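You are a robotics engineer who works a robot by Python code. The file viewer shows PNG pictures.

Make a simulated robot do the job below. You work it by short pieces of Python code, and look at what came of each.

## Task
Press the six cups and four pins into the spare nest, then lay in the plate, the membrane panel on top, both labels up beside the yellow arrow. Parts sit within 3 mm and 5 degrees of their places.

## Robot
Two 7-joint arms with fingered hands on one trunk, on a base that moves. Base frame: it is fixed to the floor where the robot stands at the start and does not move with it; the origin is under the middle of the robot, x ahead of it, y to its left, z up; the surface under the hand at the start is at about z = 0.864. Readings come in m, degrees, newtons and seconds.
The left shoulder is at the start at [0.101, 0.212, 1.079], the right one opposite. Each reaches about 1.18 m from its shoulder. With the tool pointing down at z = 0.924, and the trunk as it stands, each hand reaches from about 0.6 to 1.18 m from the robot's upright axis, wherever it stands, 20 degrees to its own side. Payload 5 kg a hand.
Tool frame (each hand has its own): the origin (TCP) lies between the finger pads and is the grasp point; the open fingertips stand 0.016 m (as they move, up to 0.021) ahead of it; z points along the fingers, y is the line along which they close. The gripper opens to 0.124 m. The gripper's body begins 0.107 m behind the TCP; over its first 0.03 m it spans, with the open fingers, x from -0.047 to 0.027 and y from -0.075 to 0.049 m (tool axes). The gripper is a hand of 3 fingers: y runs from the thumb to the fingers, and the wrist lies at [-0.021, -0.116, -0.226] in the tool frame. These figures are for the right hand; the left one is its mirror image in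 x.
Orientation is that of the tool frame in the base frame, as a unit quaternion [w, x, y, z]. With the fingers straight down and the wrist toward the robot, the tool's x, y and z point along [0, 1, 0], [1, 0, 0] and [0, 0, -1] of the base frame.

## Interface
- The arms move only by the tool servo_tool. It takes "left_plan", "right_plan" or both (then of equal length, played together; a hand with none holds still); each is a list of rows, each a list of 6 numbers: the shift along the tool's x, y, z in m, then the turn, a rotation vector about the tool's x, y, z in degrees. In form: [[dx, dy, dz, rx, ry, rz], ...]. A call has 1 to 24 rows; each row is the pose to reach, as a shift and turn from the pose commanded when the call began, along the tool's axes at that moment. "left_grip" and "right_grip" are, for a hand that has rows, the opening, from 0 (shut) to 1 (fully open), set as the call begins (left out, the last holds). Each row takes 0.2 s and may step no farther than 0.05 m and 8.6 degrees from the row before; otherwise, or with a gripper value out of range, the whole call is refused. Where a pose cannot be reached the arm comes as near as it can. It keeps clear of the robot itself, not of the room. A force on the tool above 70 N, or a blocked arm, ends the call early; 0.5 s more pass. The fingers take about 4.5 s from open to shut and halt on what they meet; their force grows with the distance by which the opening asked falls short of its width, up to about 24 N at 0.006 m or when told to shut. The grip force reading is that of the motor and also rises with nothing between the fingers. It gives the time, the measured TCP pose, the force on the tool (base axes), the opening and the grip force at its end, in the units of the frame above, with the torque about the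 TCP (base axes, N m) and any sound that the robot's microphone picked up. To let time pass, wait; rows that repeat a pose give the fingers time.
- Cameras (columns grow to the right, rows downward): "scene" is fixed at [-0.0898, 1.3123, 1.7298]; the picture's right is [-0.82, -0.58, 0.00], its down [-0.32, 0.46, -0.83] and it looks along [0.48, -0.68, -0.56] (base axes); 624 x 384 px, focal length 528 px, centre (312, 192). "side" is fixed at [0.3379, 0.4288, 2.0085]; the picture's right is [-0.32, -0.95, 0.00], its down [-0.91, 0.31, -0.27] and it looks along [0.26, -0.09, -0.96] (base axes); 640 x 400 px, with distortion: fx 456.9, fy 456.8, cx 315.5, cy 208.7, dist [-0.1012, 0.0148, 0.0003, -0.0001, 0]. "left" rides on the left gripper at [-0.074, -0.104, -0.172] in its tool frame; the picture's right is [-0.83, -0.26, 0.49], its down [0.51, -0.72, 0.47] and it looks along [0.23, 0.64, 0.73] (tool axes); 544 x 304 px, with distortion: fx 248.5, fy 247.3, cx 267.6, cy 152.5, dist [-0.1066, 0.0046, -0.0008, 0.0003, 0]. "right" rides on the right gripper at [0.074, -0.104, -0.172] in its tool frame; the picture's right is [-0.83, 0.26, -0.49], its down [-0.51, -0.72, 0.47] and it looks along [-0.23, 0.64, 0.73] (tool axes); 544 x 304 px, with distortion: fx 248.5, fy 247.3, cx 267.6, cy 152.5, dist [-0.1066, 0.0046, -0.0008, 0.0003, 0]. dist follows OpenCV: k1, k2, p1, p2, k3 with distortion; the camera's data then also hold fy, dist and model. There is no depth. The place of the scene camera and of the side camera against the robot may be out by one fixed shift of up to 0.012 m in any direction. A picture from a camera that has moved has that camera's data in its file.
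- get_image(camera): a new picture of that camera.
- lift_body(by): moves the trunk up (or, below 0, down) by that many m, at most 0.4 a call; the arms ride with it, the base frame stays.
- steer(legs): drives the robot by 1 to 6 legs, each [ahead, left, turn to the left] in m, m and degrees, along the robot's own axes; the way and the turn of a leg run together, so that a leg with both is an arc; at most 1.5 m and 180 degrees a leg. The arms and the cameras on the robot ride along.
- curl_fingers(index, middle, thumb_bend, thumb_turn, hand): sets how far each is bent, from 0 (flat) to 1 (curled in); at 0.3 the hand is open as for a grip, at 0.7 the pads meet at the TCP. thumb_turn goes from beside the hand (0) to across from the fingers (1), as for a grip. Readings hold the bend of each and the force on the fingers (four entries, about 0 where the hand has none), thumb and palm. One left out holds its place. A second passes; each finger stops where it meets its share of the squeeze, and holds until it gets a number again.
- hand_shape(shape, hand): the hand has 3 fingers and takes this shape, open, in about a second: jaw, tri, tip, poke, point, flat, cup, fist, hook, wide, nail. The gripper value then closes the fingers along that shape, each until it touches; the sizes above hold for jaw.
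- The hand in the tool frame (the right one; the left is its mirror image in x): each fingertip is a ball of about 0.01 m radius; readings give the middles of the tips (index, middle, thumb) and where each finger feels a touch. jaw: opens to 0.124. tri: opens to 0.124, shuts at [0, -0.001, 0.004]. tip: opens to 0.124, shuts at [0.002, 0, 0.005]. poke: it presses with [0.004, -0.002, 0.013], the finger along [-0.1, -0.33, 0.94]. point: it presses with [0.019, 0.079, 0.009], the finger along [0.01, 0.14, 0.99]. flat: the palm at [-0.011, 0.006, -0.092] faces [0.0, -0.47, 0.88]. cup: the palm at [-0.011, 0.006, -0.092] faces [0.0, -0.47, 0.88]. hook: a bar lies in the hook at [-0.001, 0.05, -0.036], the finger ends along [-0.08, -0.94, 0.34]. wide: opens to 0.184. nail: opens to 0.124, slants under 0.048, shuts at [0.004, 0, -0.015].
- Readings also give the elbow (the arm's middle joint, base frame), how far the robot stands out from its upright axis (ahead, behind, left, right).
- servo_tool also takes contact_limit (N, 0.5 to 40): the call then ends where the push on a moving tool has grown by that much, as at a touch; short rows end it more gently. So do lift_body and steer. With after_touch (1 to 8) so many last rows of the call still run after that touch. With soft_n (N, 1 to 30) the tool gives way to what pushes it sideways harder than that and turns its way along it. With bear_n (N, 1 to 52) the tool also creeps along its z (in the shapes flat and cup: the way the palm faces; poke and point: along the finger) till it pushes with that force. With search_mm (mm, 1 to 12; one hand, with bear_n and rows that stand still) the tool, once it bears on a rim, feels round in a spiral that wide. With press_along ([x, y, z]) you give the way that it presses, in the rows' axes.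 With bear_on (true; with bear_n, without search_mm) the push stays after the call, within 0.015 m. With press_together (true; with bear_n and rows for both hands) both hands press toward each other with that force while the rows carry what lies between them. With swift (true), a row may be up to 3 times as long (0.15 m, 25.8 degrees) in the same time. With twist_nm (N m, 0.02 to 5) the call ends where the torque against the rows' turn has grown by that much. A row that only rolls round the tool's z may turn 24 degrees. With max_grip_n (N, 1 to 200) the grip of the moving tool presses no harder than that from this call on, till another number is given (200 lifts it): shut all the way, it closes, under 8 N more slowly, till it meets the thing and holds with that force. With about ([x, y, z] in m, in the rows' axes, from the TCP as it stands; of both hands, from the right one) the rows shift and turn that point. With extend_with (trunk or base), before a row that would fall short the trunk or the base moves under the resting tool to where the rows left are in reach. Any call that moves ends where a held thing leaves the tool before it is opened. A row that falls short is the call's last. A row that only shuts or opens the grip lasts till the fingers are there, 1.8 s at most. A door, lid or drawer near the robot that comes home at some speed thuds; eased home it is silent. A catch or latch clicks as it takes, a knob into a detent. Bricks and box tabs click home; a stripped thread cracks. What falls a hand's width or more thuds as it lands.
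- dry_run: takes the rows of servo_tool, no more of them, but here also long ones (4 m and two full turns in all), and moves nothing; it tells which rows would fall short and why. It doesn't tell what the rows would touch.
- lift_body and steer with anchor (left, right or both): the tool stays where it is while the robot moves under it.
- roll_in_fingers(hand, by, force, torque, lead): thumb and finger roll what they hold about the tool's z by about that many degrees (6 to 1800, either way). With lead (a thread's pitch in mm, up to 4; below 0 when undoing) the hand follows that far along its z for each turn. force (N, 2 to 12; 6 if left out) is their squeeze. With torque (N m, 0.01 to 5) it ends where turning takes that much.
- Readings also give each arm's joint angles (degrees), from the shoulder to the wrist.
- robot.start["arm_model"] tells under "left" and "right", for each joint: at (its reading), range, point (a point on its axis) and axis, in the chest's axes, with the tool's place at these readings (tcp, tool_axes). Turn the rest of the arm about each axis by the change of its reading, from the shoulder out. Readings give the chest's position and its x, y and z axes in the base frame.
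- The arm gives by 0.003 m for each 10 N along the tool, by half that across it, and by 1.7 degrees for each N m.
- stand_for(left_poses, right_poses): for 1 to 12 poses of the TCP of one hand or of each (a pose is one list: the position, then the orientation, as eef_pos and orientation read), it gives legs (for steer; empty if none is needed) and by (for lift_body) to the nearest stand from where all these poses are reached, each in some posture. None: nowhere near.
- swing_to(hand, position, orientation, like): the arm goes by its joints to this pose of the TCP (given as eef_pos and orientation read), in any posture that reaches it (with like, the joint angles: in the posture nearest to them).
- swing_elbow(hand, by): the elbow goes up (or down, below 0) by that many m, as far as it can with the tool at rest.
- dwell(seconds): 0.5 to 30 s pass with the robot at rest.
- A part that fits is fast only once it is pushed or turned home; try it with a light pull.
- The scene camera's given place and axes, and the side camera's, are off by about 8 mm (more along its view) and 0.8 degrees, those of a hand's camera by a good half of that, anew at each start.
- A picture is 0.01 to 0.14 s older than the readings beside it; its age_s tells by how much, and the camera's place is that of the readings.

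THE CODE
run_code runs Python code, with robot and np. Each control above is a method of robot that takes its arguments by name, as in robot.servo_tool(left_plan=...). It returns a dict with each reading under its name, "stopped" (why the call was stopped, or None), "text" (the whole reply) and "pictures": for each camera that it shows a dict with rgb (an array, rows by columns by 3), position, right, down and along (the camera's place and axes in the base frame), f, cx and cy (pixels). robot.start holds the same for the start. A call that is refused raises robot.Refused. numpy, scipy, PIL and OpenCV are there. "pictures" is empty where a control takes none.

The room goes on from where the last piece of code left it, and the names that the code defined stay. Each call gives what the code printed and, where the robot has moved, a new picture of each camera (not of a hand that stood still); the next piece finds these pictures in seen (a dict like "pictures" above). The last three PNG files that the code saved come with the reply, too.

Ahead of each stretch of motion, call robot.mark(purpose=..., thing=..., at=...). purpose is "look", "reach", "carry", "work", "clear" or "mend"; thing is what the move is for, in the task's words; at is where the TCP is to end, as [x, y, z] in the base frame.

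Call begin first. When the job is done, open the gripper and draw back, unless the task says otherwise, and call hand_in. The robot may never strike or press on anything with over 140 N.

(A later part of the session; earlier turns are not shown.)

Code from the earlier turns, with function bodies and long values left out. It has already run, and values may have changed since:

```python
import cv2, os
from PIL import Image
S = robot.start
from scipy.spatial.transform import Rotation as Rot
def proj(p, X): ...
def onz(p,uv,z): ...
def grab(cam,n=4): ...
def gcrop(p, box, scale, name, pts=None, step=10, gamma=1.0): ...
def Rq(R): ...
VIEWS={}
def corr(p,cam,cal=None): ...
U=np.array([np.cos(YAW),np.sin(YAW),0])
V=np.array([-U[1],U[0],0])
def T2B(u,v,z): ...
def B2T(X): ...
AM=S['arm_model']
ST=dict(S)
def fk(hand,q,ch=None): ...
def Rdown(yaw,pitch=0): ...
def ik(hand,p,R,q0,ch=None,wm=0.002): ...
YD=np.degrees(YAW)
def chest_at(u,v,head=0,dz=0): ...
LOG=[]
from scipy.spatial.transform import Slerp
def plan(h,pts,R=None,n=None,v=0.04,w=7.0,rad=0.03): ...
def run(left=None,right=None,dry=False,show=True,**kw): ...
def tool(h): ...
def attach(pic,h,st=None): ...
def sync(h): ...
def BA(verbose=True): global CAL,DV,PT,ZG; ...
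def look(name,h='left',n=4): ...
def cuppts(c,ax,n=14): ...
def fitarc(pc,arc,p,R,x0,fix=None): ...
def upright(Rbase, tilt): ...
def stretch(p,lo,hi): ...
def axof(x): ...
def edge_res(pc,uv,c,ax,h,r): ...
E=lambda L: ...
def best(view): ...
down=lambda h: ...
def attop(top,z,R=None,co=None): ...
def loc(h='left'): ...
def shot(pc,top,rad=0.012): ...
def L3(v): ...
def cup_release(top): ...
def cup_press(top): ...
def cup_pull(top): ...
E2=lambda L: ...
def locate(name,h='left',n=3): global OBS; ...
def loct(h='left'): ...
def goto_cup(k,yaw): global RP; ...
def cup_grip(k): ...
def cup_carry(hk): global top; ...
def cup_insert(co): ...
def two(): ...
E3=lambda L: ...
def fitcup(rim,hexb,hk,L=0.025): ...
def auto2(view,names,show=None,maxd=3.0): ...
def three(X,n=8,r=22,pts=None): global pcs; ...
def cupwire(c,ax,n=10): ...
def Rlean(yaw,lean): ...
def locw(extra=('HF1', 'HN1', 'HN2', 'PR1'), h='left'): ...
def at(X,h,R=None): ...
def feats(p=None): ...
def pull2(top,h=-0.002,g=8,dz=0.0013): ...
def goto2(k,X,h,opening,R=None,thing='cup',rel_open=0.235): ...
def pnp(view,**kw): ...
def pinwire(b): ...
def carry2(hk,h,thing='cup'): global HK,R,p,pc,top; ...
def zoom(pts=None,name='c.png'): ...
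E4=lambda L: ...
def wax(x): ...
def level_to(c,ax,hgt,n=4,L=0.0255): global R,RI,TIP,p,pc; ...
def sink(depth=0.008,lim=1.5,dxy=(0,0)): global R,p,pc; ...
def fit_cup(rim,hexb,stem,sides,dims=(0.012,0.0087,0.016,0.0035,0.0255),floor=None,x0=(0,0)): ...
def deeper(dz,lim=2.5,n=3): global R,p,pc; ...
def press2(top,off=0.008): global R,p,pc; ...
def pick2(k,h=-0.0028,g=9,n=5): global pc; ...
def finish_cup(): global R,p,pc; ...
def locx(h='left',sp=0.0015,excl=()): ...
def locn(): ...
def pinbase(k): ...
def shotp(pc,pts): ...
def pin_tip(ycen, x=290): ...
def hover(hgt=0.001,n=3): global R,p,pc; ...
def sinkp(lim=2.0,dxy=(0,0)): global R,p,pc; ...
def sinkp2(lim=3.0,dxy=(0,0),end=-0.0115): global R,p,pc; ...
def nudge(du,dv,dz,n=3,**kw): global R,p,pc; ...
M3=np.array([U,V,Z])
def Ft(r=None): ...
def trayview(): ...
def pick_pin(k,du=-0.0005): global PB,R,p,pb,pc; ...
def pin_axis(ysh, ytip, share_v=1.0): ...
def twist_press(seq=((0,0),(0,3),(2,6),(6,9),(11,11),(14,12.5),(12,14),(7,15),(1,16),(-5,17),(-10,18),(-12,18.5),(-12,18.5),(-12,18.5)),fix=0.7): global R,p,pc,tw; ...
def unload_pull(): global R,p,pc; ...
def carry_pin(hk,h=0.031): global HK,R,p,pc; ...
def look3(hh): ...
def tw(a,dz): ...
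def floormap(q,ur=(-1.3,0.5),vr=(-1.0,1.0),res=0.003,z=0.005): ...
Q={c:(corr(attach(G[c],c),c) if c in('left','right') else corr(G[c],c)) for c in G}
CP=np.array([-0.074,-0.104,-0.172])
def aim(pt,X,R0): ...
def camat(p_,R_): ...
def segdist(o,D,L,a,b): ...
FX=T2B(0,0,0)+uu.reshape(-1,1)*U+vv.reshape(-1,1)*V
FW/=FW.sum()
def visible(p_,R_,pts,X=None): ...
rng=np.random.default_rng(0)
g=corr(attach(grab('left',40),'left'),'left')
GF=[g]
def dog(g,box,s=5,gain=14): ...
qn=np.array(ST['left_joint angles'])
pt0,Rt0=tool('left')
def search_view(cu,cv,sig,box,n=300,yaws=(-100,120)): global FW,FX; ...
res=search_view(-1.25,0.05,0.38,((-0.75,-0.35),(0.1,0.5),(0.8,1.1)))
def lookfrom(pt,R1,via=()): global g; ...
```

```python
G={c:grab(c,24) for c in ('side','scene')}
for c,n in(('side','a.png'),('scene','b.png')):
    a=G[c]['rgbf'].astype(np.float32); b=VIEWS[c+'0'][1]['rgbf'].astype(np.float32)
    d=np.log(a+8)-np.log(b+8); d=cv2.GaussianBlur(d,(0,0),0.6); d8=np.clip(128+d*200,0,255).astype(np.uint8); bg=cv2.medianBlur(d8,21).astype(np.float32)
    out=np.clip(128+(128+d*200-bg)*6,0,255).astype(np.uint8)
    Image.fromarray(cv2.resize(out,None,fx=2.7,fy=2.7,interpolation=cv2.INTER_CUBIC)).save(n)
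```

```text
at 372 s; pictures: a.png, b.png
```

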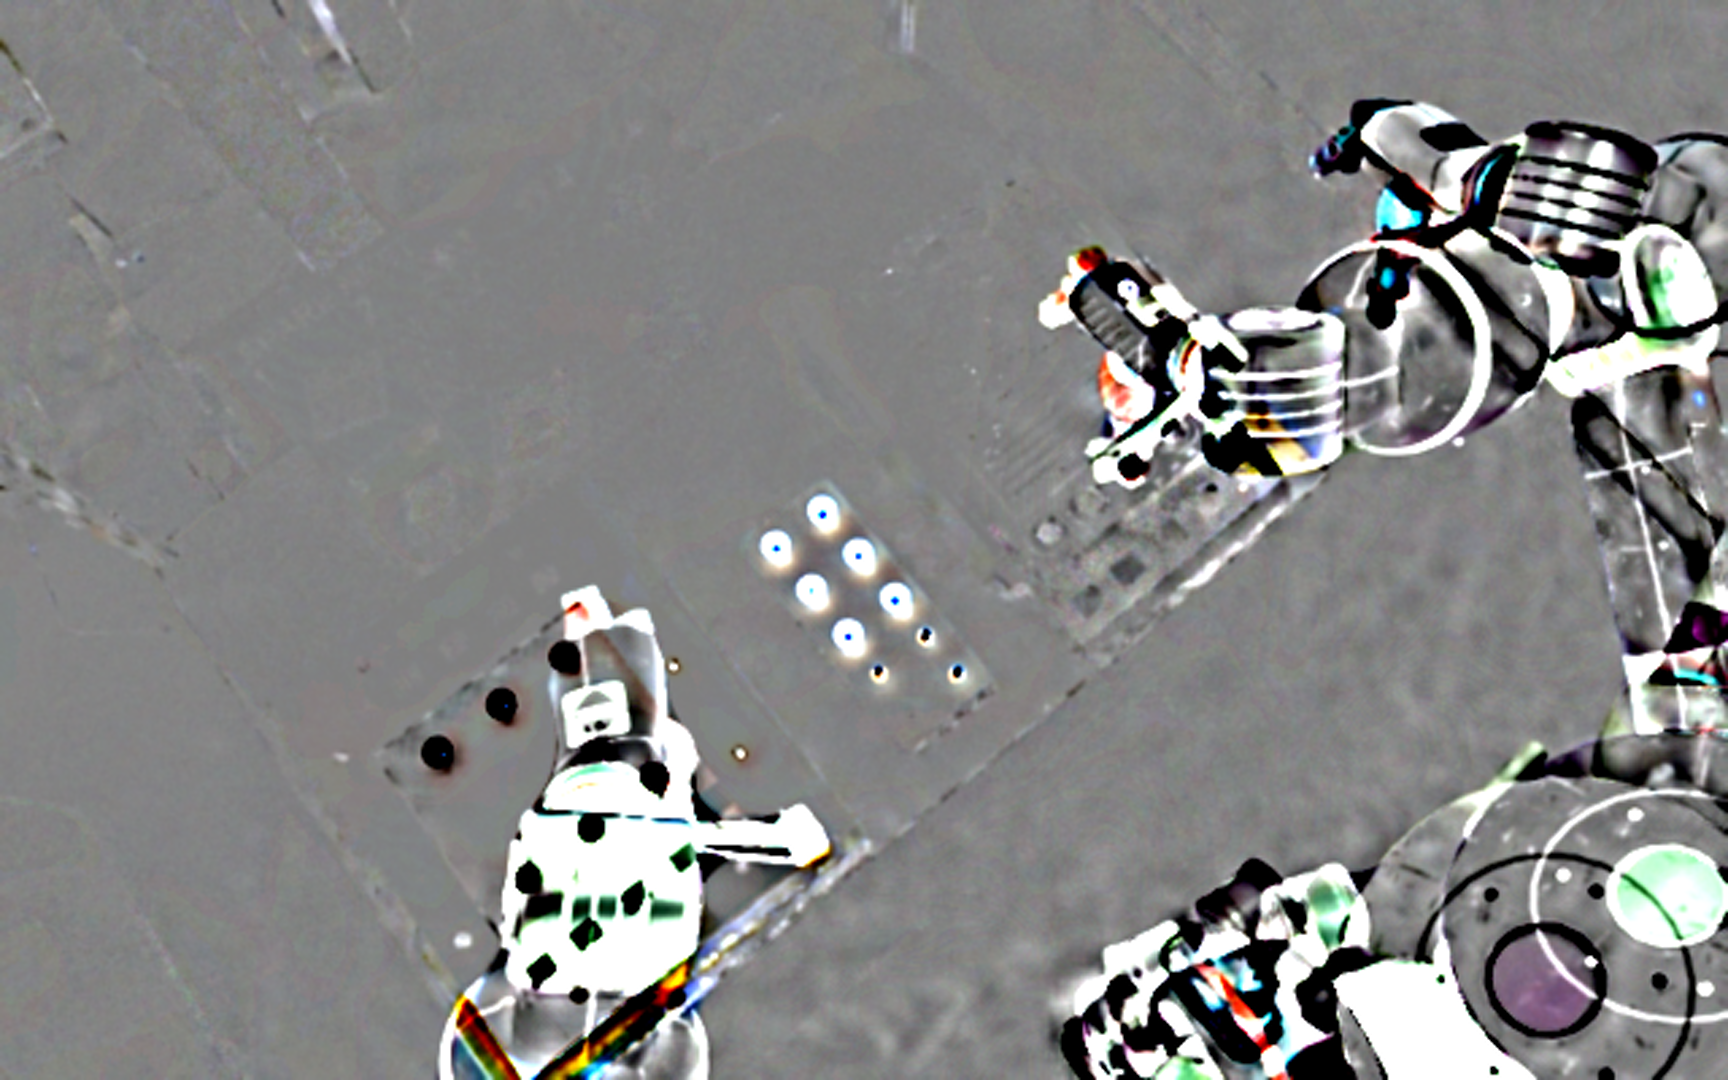

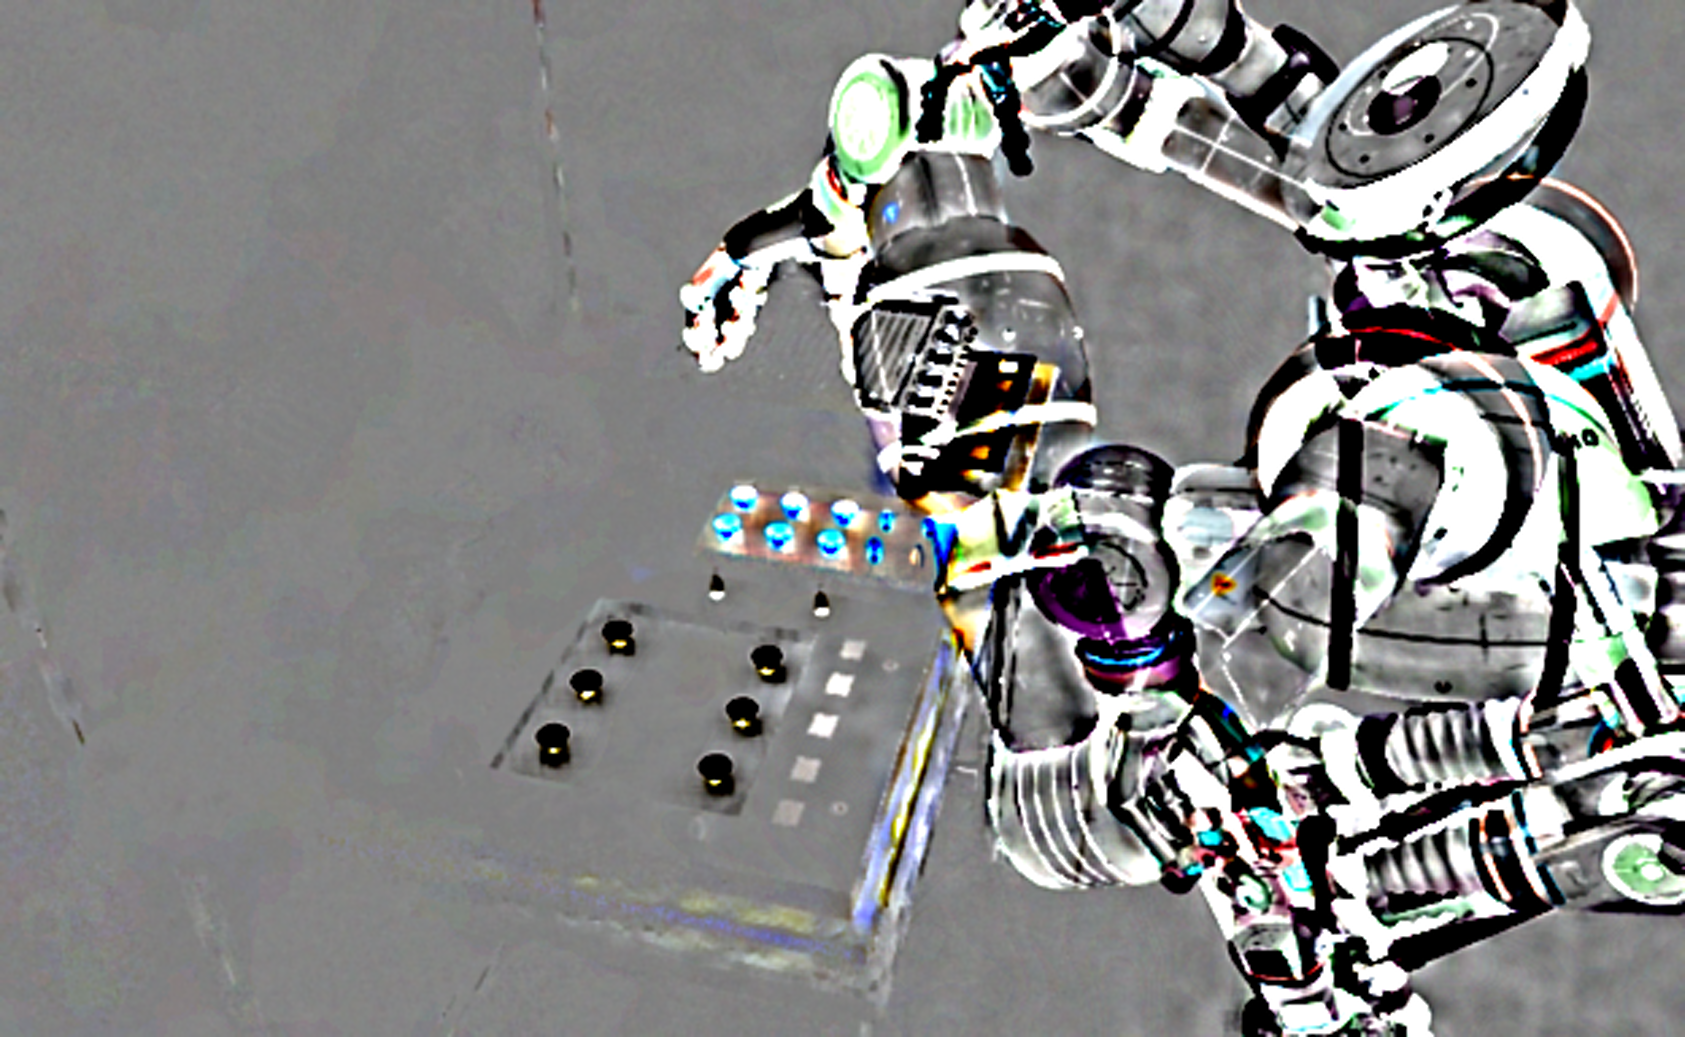

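```python
a=VIEWS['left163'][1]['rgbf'].astype(np.float32); b=Q['left']['rgbf'].astype(np.float32)
def dd(a,b,gain,s):
    d=cv2.GaussianBlur((a*b.mean()/a.mean()-b).astype(np.float32),(0,0),0.8); return cv2.resize(np.clip(128+d*gain,0,255).astype(np.uint8),None,fx=s,fy=s,interpolation=cv2.INTER_CUBIC)
Image.fromarray(dd(a,b,30,3)).save('a.png')
Image.fromarray(np.hstack([dd(pcs['side']['rgbf'],Q['side']['rgbf'],50,1.5)[:576],dd(pcs['scene']['rgbf'],Q['scene']['rgbf'],50,1.5)])).save('b.png')
```

```text
at 372 s; pictures: a.png, b.png
```

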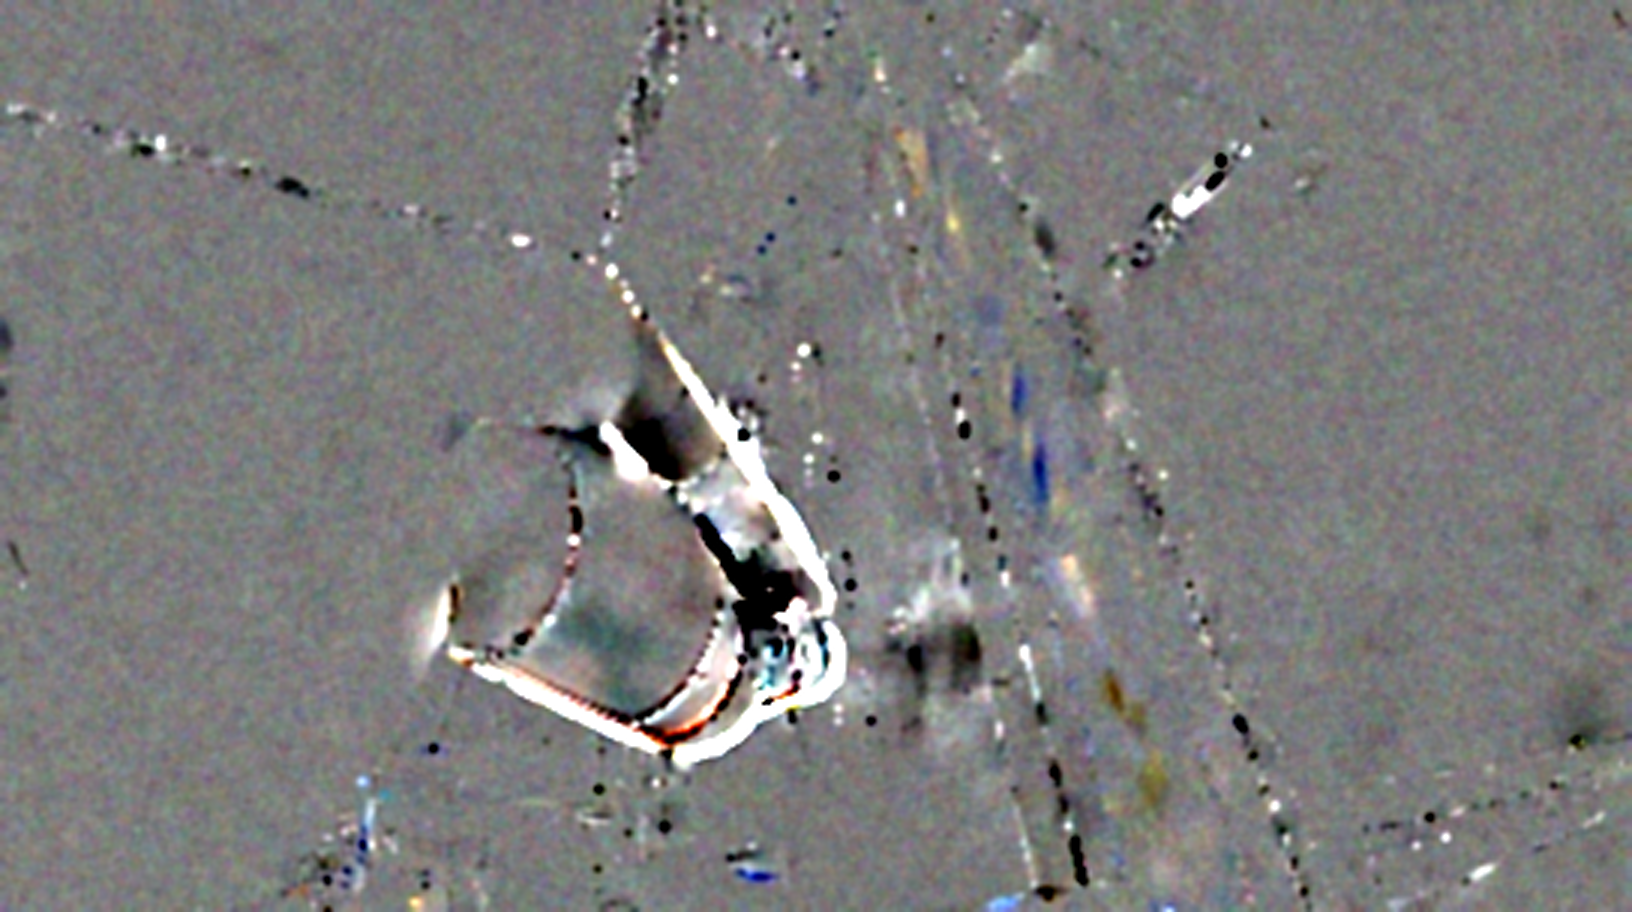

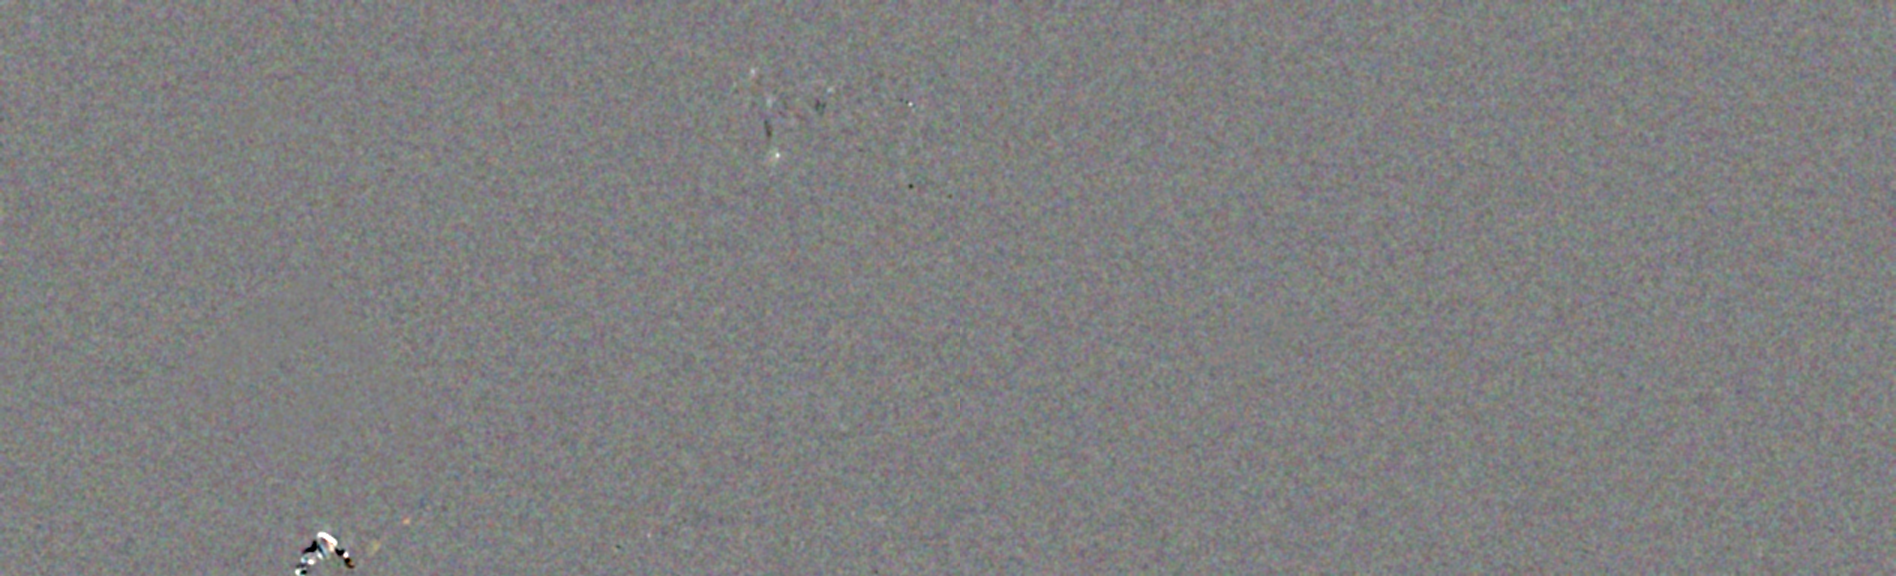

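```python
A_=VIEWS['left163'][1]; B_=Q['left']; box=(500,220,544,270)
Image.fromarray(np.hstack([gcrop(stretch(x,100,170),box,14,None) for x in(A_,B_)]+[gcrop(np.clip(128+15*(a*b.mean()/a.mean()-b),0,255).astype(np.uint8),box,14,None)])).save('a.png')
for z in(0,0.3,0.6): print(B2T(np.ravel(onz(B_,np.array([[526,247]]),z))))
Image.fromarray(np.hstack([gcrop(stretch(GF[0],70,190),(310,140,380,230),10,None),gcrop(stretch(GF[1],70,190),(150,10,250,100),10,None)])).save('b.png')
```

```text
[-0.0999  0.1213  0.    ]
[-0.1707  0.1367  0.3   ]
[-0.2415  0.1522  0.6   ]
at 372 s; pictures: a.png, b.png
```

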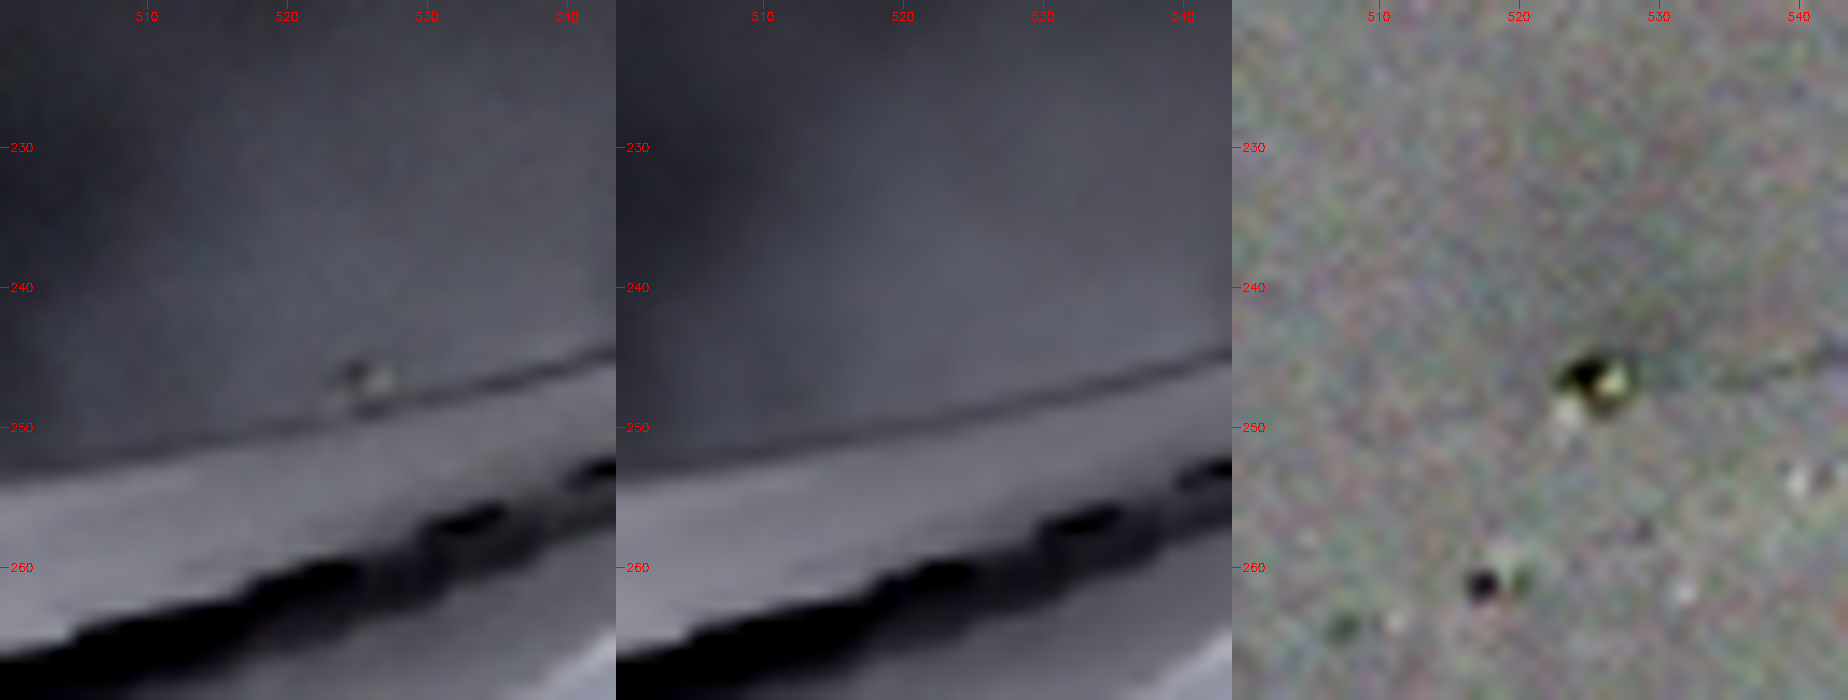

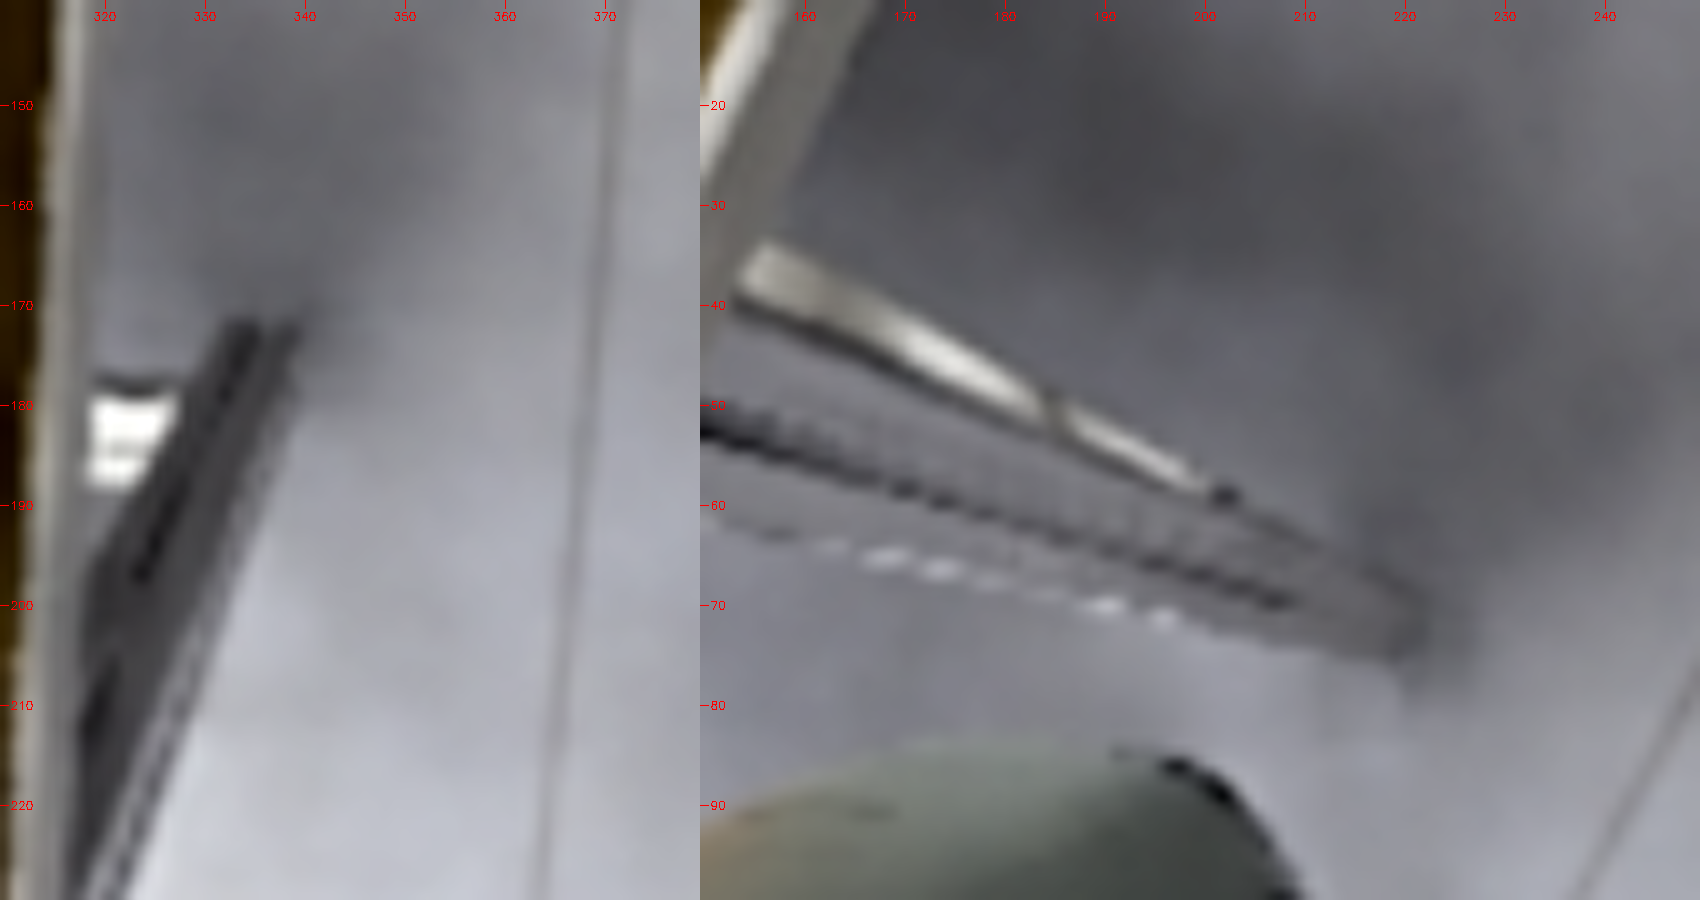

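```python
qn=np.array(ST['left_joint angles']); pt0,Rt0=tool('left')
res=search_view(0.08,0.2,0.25,((-0.52,-0.38),(-0.05,0.45),(0.4,0.62)),n=400,yaws=(-60,120))
for x in res[:8]:
    pts=fk('left',x[3])[2]; print(np.round([B2T(pts[3]),B2T(pts[5]),B2T(x[4]+x[5]@CP)],2).tolist(), np.round(M3@x[5][:,2],2))
```

```text
0.64 [-0.4   0.32  0.57] 79 [  88.  111. -105.  103.  113.  -14.   11.] 0.92
0.62 [-0.4   0.36  0.61] 108 [ 104.  114. -112.   96.  121.  -29.   32.] 0.94
0.62 [-0.43  0.42  0.54] 101 [ 121.  113. -130.   84.  127.  -27.    9.] 0.95
0.61 [-0.52  0.32  0.58] 123 [ 101.  123. -121.  105.  118.  -19.   45.] 0.97
0.61 [-0.4   0.31  0.58] 80 [ 54. 112. -80. 109.  55.  -8.  78.] 0.91
0.6 [-0.42  0.34  0.57] 101 [ 108.  117. -120.  101.  119.  -17.   20.] 0.92
0.6 [-0.48  0.4   0.61] 71 [ 38. 114. -91. 101.  85.  44.  14.] 0.95
0.6 [-0.51  0.36  0.62] 108 [ 113.  132. -122.  107.  116.  -12.   13.] 0.94
[[-0.74, 0.27, 1.16], [-0.48, 0.36, 0.81], [-0.42, 0.27, 0.78]] [-0.09 -0.37 -0.92]
[[-0.78, 0.26, 1.13], [-0.5, 0.42, 0.83], [-0.4, 0.37, 0.82]] [ 0.15 -0.62 -0.77]
[[-0.79, 0.26, 1.07], [-0.54, 0.47, 0.76], [-0.45, 0.41, 0.75]] [ 0.11 -0.53 -0.84]
[[-0.84, 0.23, 1.16], [-0.62, 0.36, 0.8], [-0.52, 0.34, 0.79]] [ 0.28 -0.61 -0.74]
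[[-0.66, 0.27, 1.22], [-0.46, 0.32, 0.83], [-0.4, 0.24, 0.78]] [-0.15 -0.27 -0.95]
[[-0.81, 0.25, 1.12], [-0.54, 0.38, 0.8], [-0.44, 0.32, 0.79]] [ 0.15 -0.53 -0.84]
[[-0.63, 0.26, 1.24], [-0.63, 0.4, 0.82], [-0.6, 0.31, 0.76]] [ 0.13  0.07 -0.99]
[[-0.92, 0.19, 1.13], [-0.65, 0.36, 0.83], [-0.56, 0.31, 0.82]] [ 0.28 -0.39 -0.88]
at 372 s; pictures: none, as the robot has not moved
```

```python
pt=T2B(-0.42,0.48,0.52); R1=aim(pt,T2B(0.02,0.2,0),Rdown(YD+10)); print(np.round(R1.T@M3.T,2))
pl=plan('left',[T2B(-0.47,0.36,0.85),pt],R1); q=qn
for a_,b_ in pl: q,e,pts=ik('left',a_,b_,q); print(np.round(q),round(e,3),np.round(B2T(pts[3]),2),np.round(B2T(pts[5]),2))
lookfrom(pt,R1,[T2B(-0.47,0.36,0.85)])
Image.fromarray(floormap(g,ur=(-0.7,0.9),vr=(-0.9,0.9),res=0.0015)).save('b.png')
```

```text
[[-0.16  0.98 -0.12]
 [ 0.96  0.18  0.2 ]
 [ 0.21 -0.08 -0.97]]
[ 76. 131. -40. 121. 118. -98. -25.] 0.0 [-0.8   0.18  1.32] [-0.36  0.2   1.27]
[ 78. 131. -42. 121. 117. -97. -25.] 0.0 [-0.8   0.19  1.31] [-0.36  0.21  1.26]
[ 81. 130. -46. 120. 115. -95. -26.] 0.0 [-0.81  0.19  1.3 ] [-0.37  0.23  1.25]
[ 84. 129. -50. 119. 113. -92. -26.] 0.0 [-0.82  0.2   1.28] [-0.38  0.25  1.23]
[ 88. 129. -56. 118. 111. -89. -26.] 0.0 [-0.83  0.2   1.26] [-0.4   0.28  1.21]
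[ 93. 128. -63. 116. 109. -85. -27.] 0.0 [-0.84  0.21  1.24] [-0.41  0.31  1.18]
[ 98. 128. -69. 113. 107. -80. -29.] 0.0 [-0.85  0.21  1.21] [-0.43  0.34  1.16]
[102. 127. -75. 110. 107. -75. -30.] 0.0 [-0.86  0.21  1.2 ] [-0.45  0.37  1.13]
[104. 127. -81. 108. 107. -69. -32.] 0.0 [-0.86  0.21  1.18] [-0.47  0.39  1.09]
[106. 127. -86. 106. 108. -62. -34.] 0.0 [-0.86  0.21  1.17] [-0.48  0.41  1.05]
[107. 126. -92. 103. 111. -54. -37.] 0.0 [-0.86  0.22  1.16] [-0.5   0.42  1.01]
[109. 125. -98. 100. 115. -47. -40.] 0.0 [-0.86  0.22  1.15] [-0.51  0.44  0.97]
[ 113.  124. -104.   97.  119.  -42.  -44.] 0.0 [-0.86  0.23  1.12] [-0.53  0.45  0.93]
[ 120.  123. -112.   93.  123.  -38.  -49.] 0.0 [-0.86  0.23  1.09] [-0.54  0.46  0.88]
[ 129.  123. -120.   89.  127.  -35.  -55.] 0.0 [-0.86  0.23  1.05] [-0.55  0.47  0.84]
[ 138.  123. -127.   84.  129.  -34.  -60.] 0.0 [-0.86  0.22  1.01] [-0.56  0.48  0.8 ]
[ 145.  125. -132.   81.  131.  -35.  -63.] 0.0 [-0.85  0.22  0.97] [-0.57  0.49  0.77]
[ 151.  126. -135.   77.  132.  -35.  -66.] 0.0 [-0.85  0.21  0.94] [-0.58  0.49  0.74]
[ 155.  127. -137.   75.  132.  -36.  -68.] 0.0 [-0.85  0.21  0.92] [-0.58  0.5   0.72]
[ 157.  127. -138.   74.  133.  -36.  -69.] 0.0 [-0.85  0.2   0.91] [-0.58  0.5   0.71]
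every row is in reach
left fingertips at the last pose, as now bent (base frame): [[0.001, 0.962, 0.519], [-0.043, 0.962, 0.573], [-0.038, 0.942, 0.511]]
t 376.6 stopped None
  left T [-0.4185  0.4796  0.5191] err mm [ 1.6  0.1 -0.9] rot [0.03 0.09 0.05] F [0.4, -0.2, 0.2] w 0.024 g 0.0
   left joints allow a turn about the tool's z of : [40.0, -50.0]
[154.9, 125.8, -138.9, 73.5, 137.6, -34.8, -71.7]
at 377 s; pictures: scene, left, side, a.png, b.png
```

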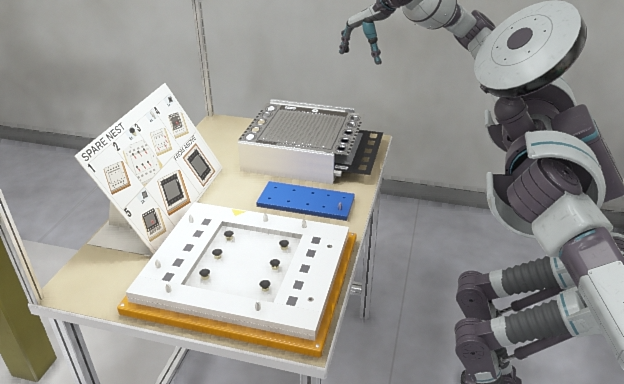

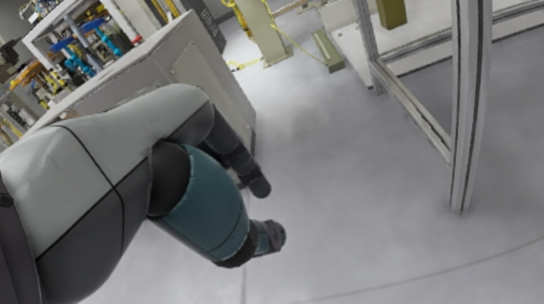

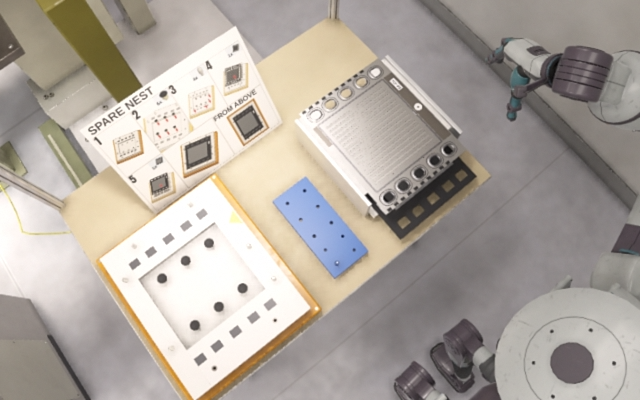

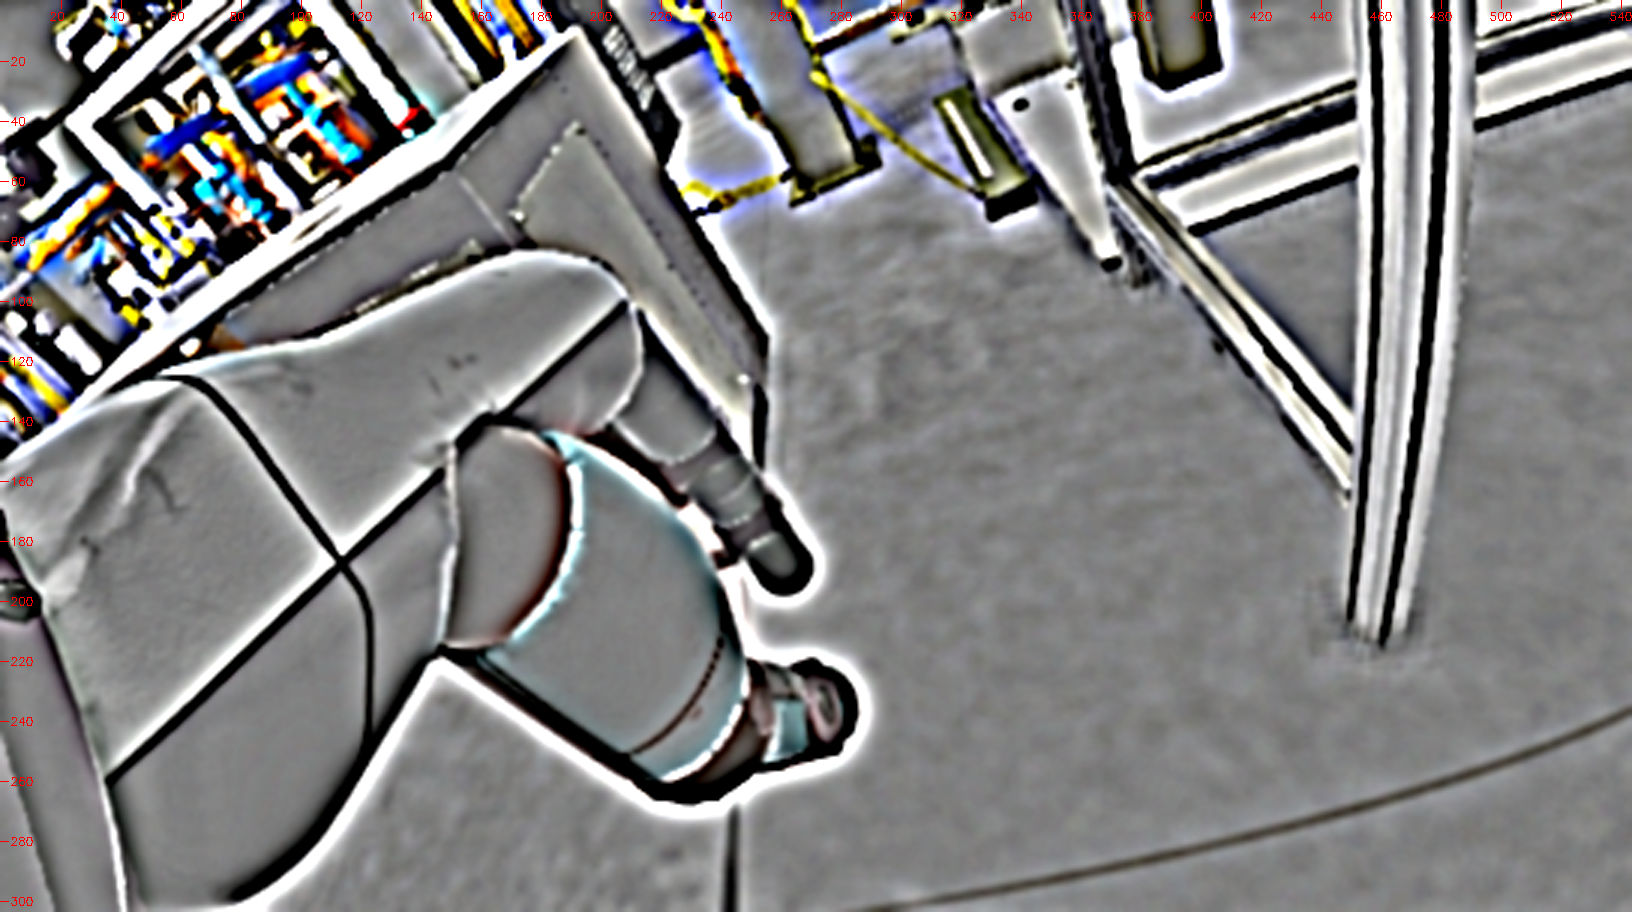

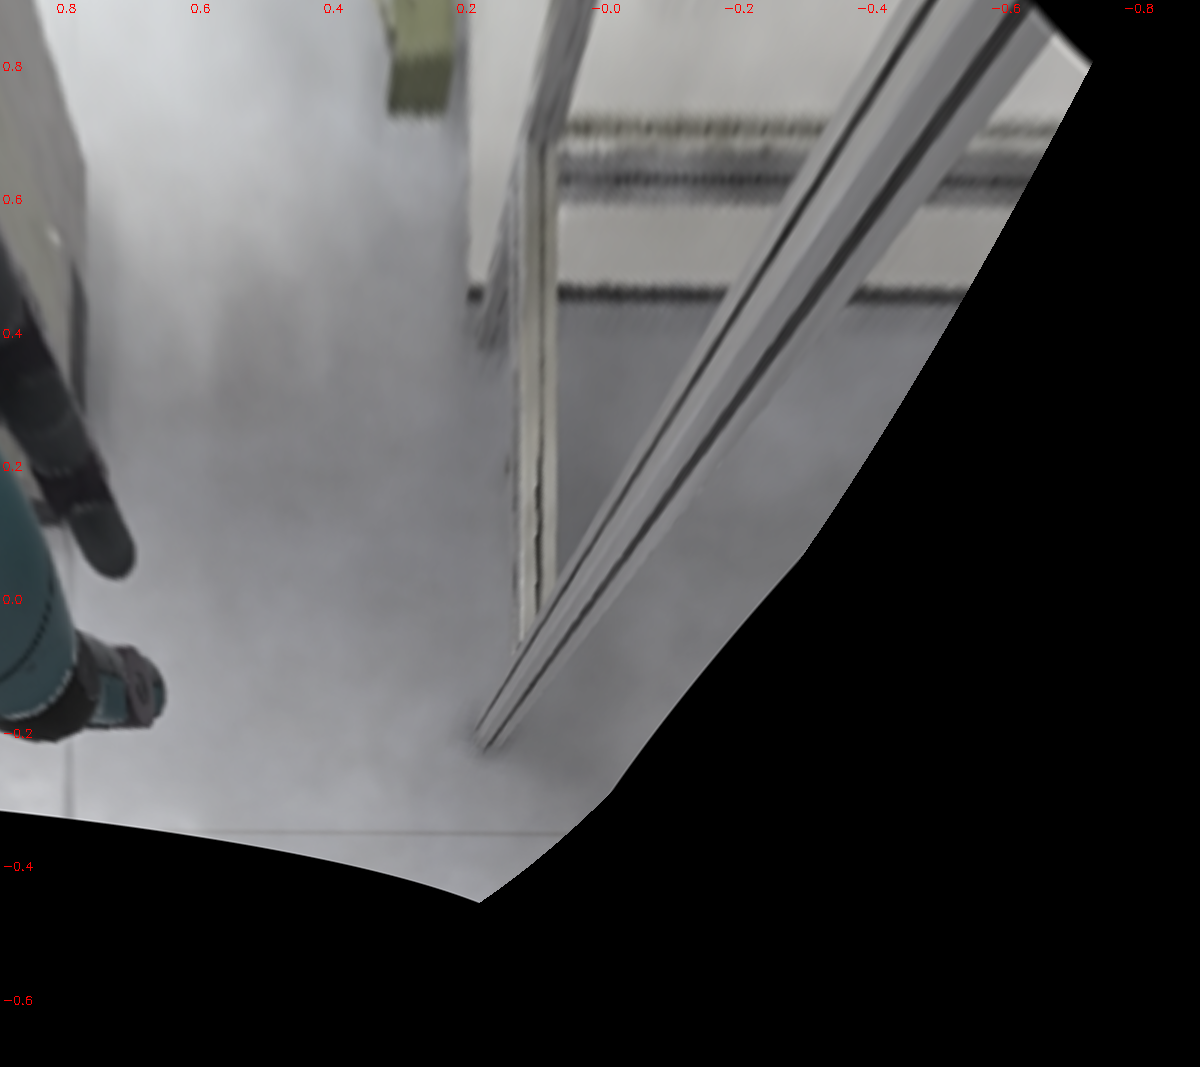

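```python
X=np.ravel(onz(g,np.array([[406,115]]),0.006)); print(B2T(X),proj(GF[1],X),proj(Q['left'],X))
g=corr(attach(grab('left',60),'left'),'left'); GF[2]=g
Image.fromarray(np.hstack([gcrop(stretch(g,60,170),(386,95,426,135),20,None),gcrop(stretch(g,40,190),(350,50,480,225),4.57,None)[:800]] if False else [gcrop(stretch(g,60,170),(386,95,426,135),20,None),gcrop(stretch(g,40,190),(350,30,500,230),4,None)])).save('a.png')
```

```text
[0.1995 0.1382 0.006 ] [[146.2798  24.515 ]] [[447.3931 279.6953]]
at 377 s; pictures: a.png
```

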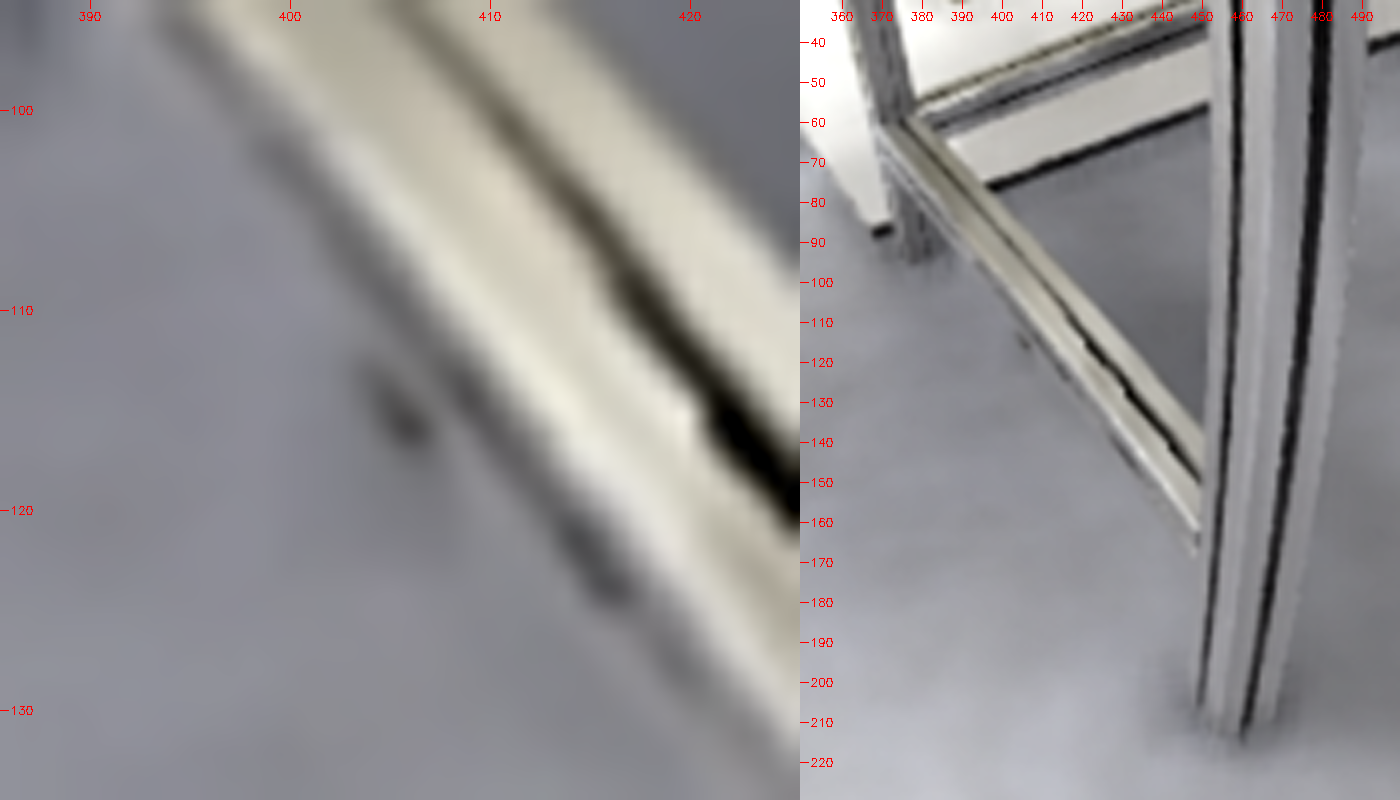

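```python
PINF=X.copy()
print(B2T(g['position']))
def P7(p_,R_): return [float(x) for x in np.r_[p_,Rq(R_)]]
for yaw,lean in((-120,-55),(-150,-55),(-90,-30)):
    r=robot.stand_for(left_poses=[P7(T2B(0.2,0.138,0.015),Rlean(yaw,lean)),P7(T2B(0.15,0.35,0.03),Rlean(yaw,lean))]); print(r['text'])
print(S['chest position'],S['chest axes'])
print(sorted(set((tuple(l['trunk travel left (down, up)']),tuple(np.round(l['chest axes'][0],2))) for l in LOG if 'chest axes' in l))[::12])
```

```text
[-0.542   0.4027  0.6764]
legs: [[0.3, 0.825, 0.0], [0.0, 0.0, -30.0]]
by: -0.2
legs: [[0.525, 0.9, 0.0], [0.0, 0.0, -30.0]]
by: -0.2
legs: [[0.225, 0.675, 0.0]]
by: -0.2
[0.0844, -0.0006, 1.0908] [[0.8034, 0.0, -0.5954], [0.0, 1.0, 0.0], [0.5954, 0.0, 0.8034]]
[((-0.267, 0.296), (np.float64(0.75), np.float64(0.28), np.float64(-0.6)))]
at 377 s; pictures: scene, side
```

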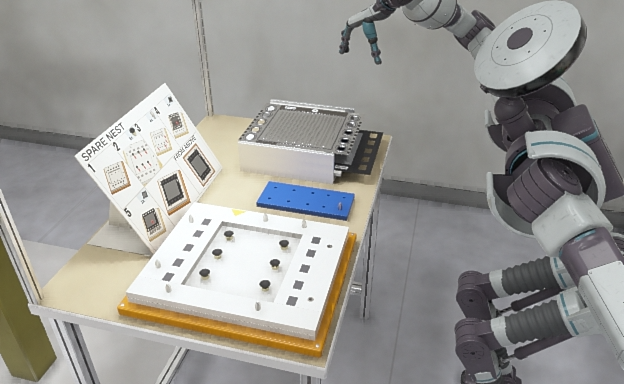

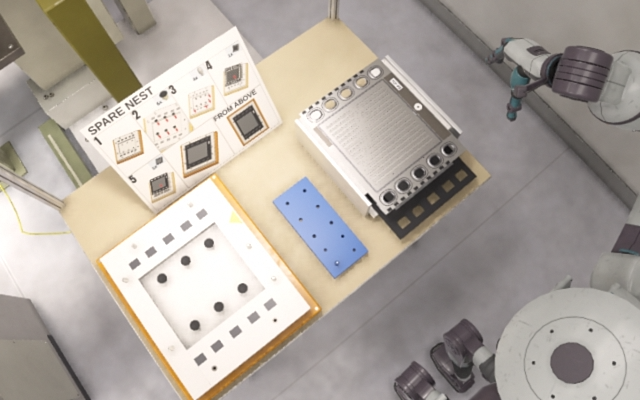

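```python
qn=np.array(ST['left_joint angles'])
def simpath(q,steps,hand='left',n=6,show=True):
    # steps: list of (p,R,(u,v,head,dz)); p,R given in the table/base frame
    for a,b in zip(steps[:-1],steps[1:]):
        sl=Slerp([0,1],Rot.from_matrix([a[1],b[1]])); emax=0
        for s in np.linspace(0,1,n+1)[1:]:
            st=np.array(a[2])*(1-s)+np.array(b[2])*s
            q,e,pts=ik(hand,a[0]*(1-s)+b[0]*s,sl(s).as_matrix(),q,chest_at(*st)); emax=max(e,emax)
        if show: print(np.round(B2T(b[0]),2),np.round(q),round(emax,3),'elbow',np.round(B2T(pts[3]),2),'wrist',np.round(B2T(pts[5]),2))
    return q
pt0,Rt0=tool('left'); s1=(-0.72,0.56,0,0); s2=(-0.40,0.55,-35,0); s3=(-0.40,0.55,-35,-0.25)
steps=[(pt0+0.96*V,Rt0,s1),(T2B(-0.2,0.85,0.5),Rlean(-60,-20),s1),(T2B(0.19,0.49,0.5),Rlean(-95,-20),s2),(T2B(0.19,0.49,0.25),Rlean(-95,-20),s3),(T2B(0.12,0.3,0.1),Rlean(-120,-45),s3),(T2B(0.2,0.138,0.015),Rlean(-125,-55),s3)]
q=simpath(qn,steps)
for i in range(12):
    q0=np.array([rng.uniform(*b) for b in AM['left']['range']]); q,e,pts=ik('left',steps[-1][0],steps[-1][1],q0,chest_at(*s3))
    if e<0.002: print(np.round(q),np.round(B2T(pts[3]),2))
print([np.round(B2T(np.ravel(onz(g,np.array([w]),0.006))),3) for w in((403.7,112.8),(406.5,116.7))])
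```

```text
[-0.2   0.85  0.5 ] [ 123.   68. -144.  124.  164.   26. -119.] 0.0 elbow [-0.42  1.21  1.04] wrist [-0.31  0.92  0.72]
[0.19 0.49 0.5 ] [ 123.   68. -143.  124.  164.   27. -119.] 0.0 elbow [0.21 0.91 1.04] wrist [0.14 0.61 0.72]
[0.19 0.49 0.25] [ 123.   68. -143.  124.  164.   27. -119.] 0.0 elbow [0.21 0.91 0.79] wrist [0.14 0.61 0.47]
[0.12 0.3  0.1 ] [  82.   45. -111.  102.  135.   33. -132.] 0.0 elbow [0.19 0.78 0.56] wrist [0.05 0.47 0.27]
[0.2  0.14 0.02] [ 56.  21. -60.  66.  19.   2. -55.] 0.0 elbow [0.02 0.69 0.4 ] wrist [0.13 0.33 0.16]
[ 56.  22. -61.  66.  35.   2. -70.] [0.03 0.69 0.41]
[ 65.  25. -79.  66. -92. -11.  70.] [0.08 0.68 0.44]
[ 54.  21. -58.  66. -28.   2. -10.] [0.02 0.69 0.4 ]
[ 55.  21. -59.  66.  -3.   2. -34.] [0.02 0.69 0.4 ]
[  46.   13.  -37.   66.   89.  -13. -144.] [-0.06  0.68  0.37]
[ 43.   8. -27.  66. -99.  19.  34.] [-0.1   0.66  0.36]
[array([0.215, 0.14 , 0.006]), array([0.19 , 0.141, 0.006])]
at 377 s; pictures: none, as the robot has not moved
```

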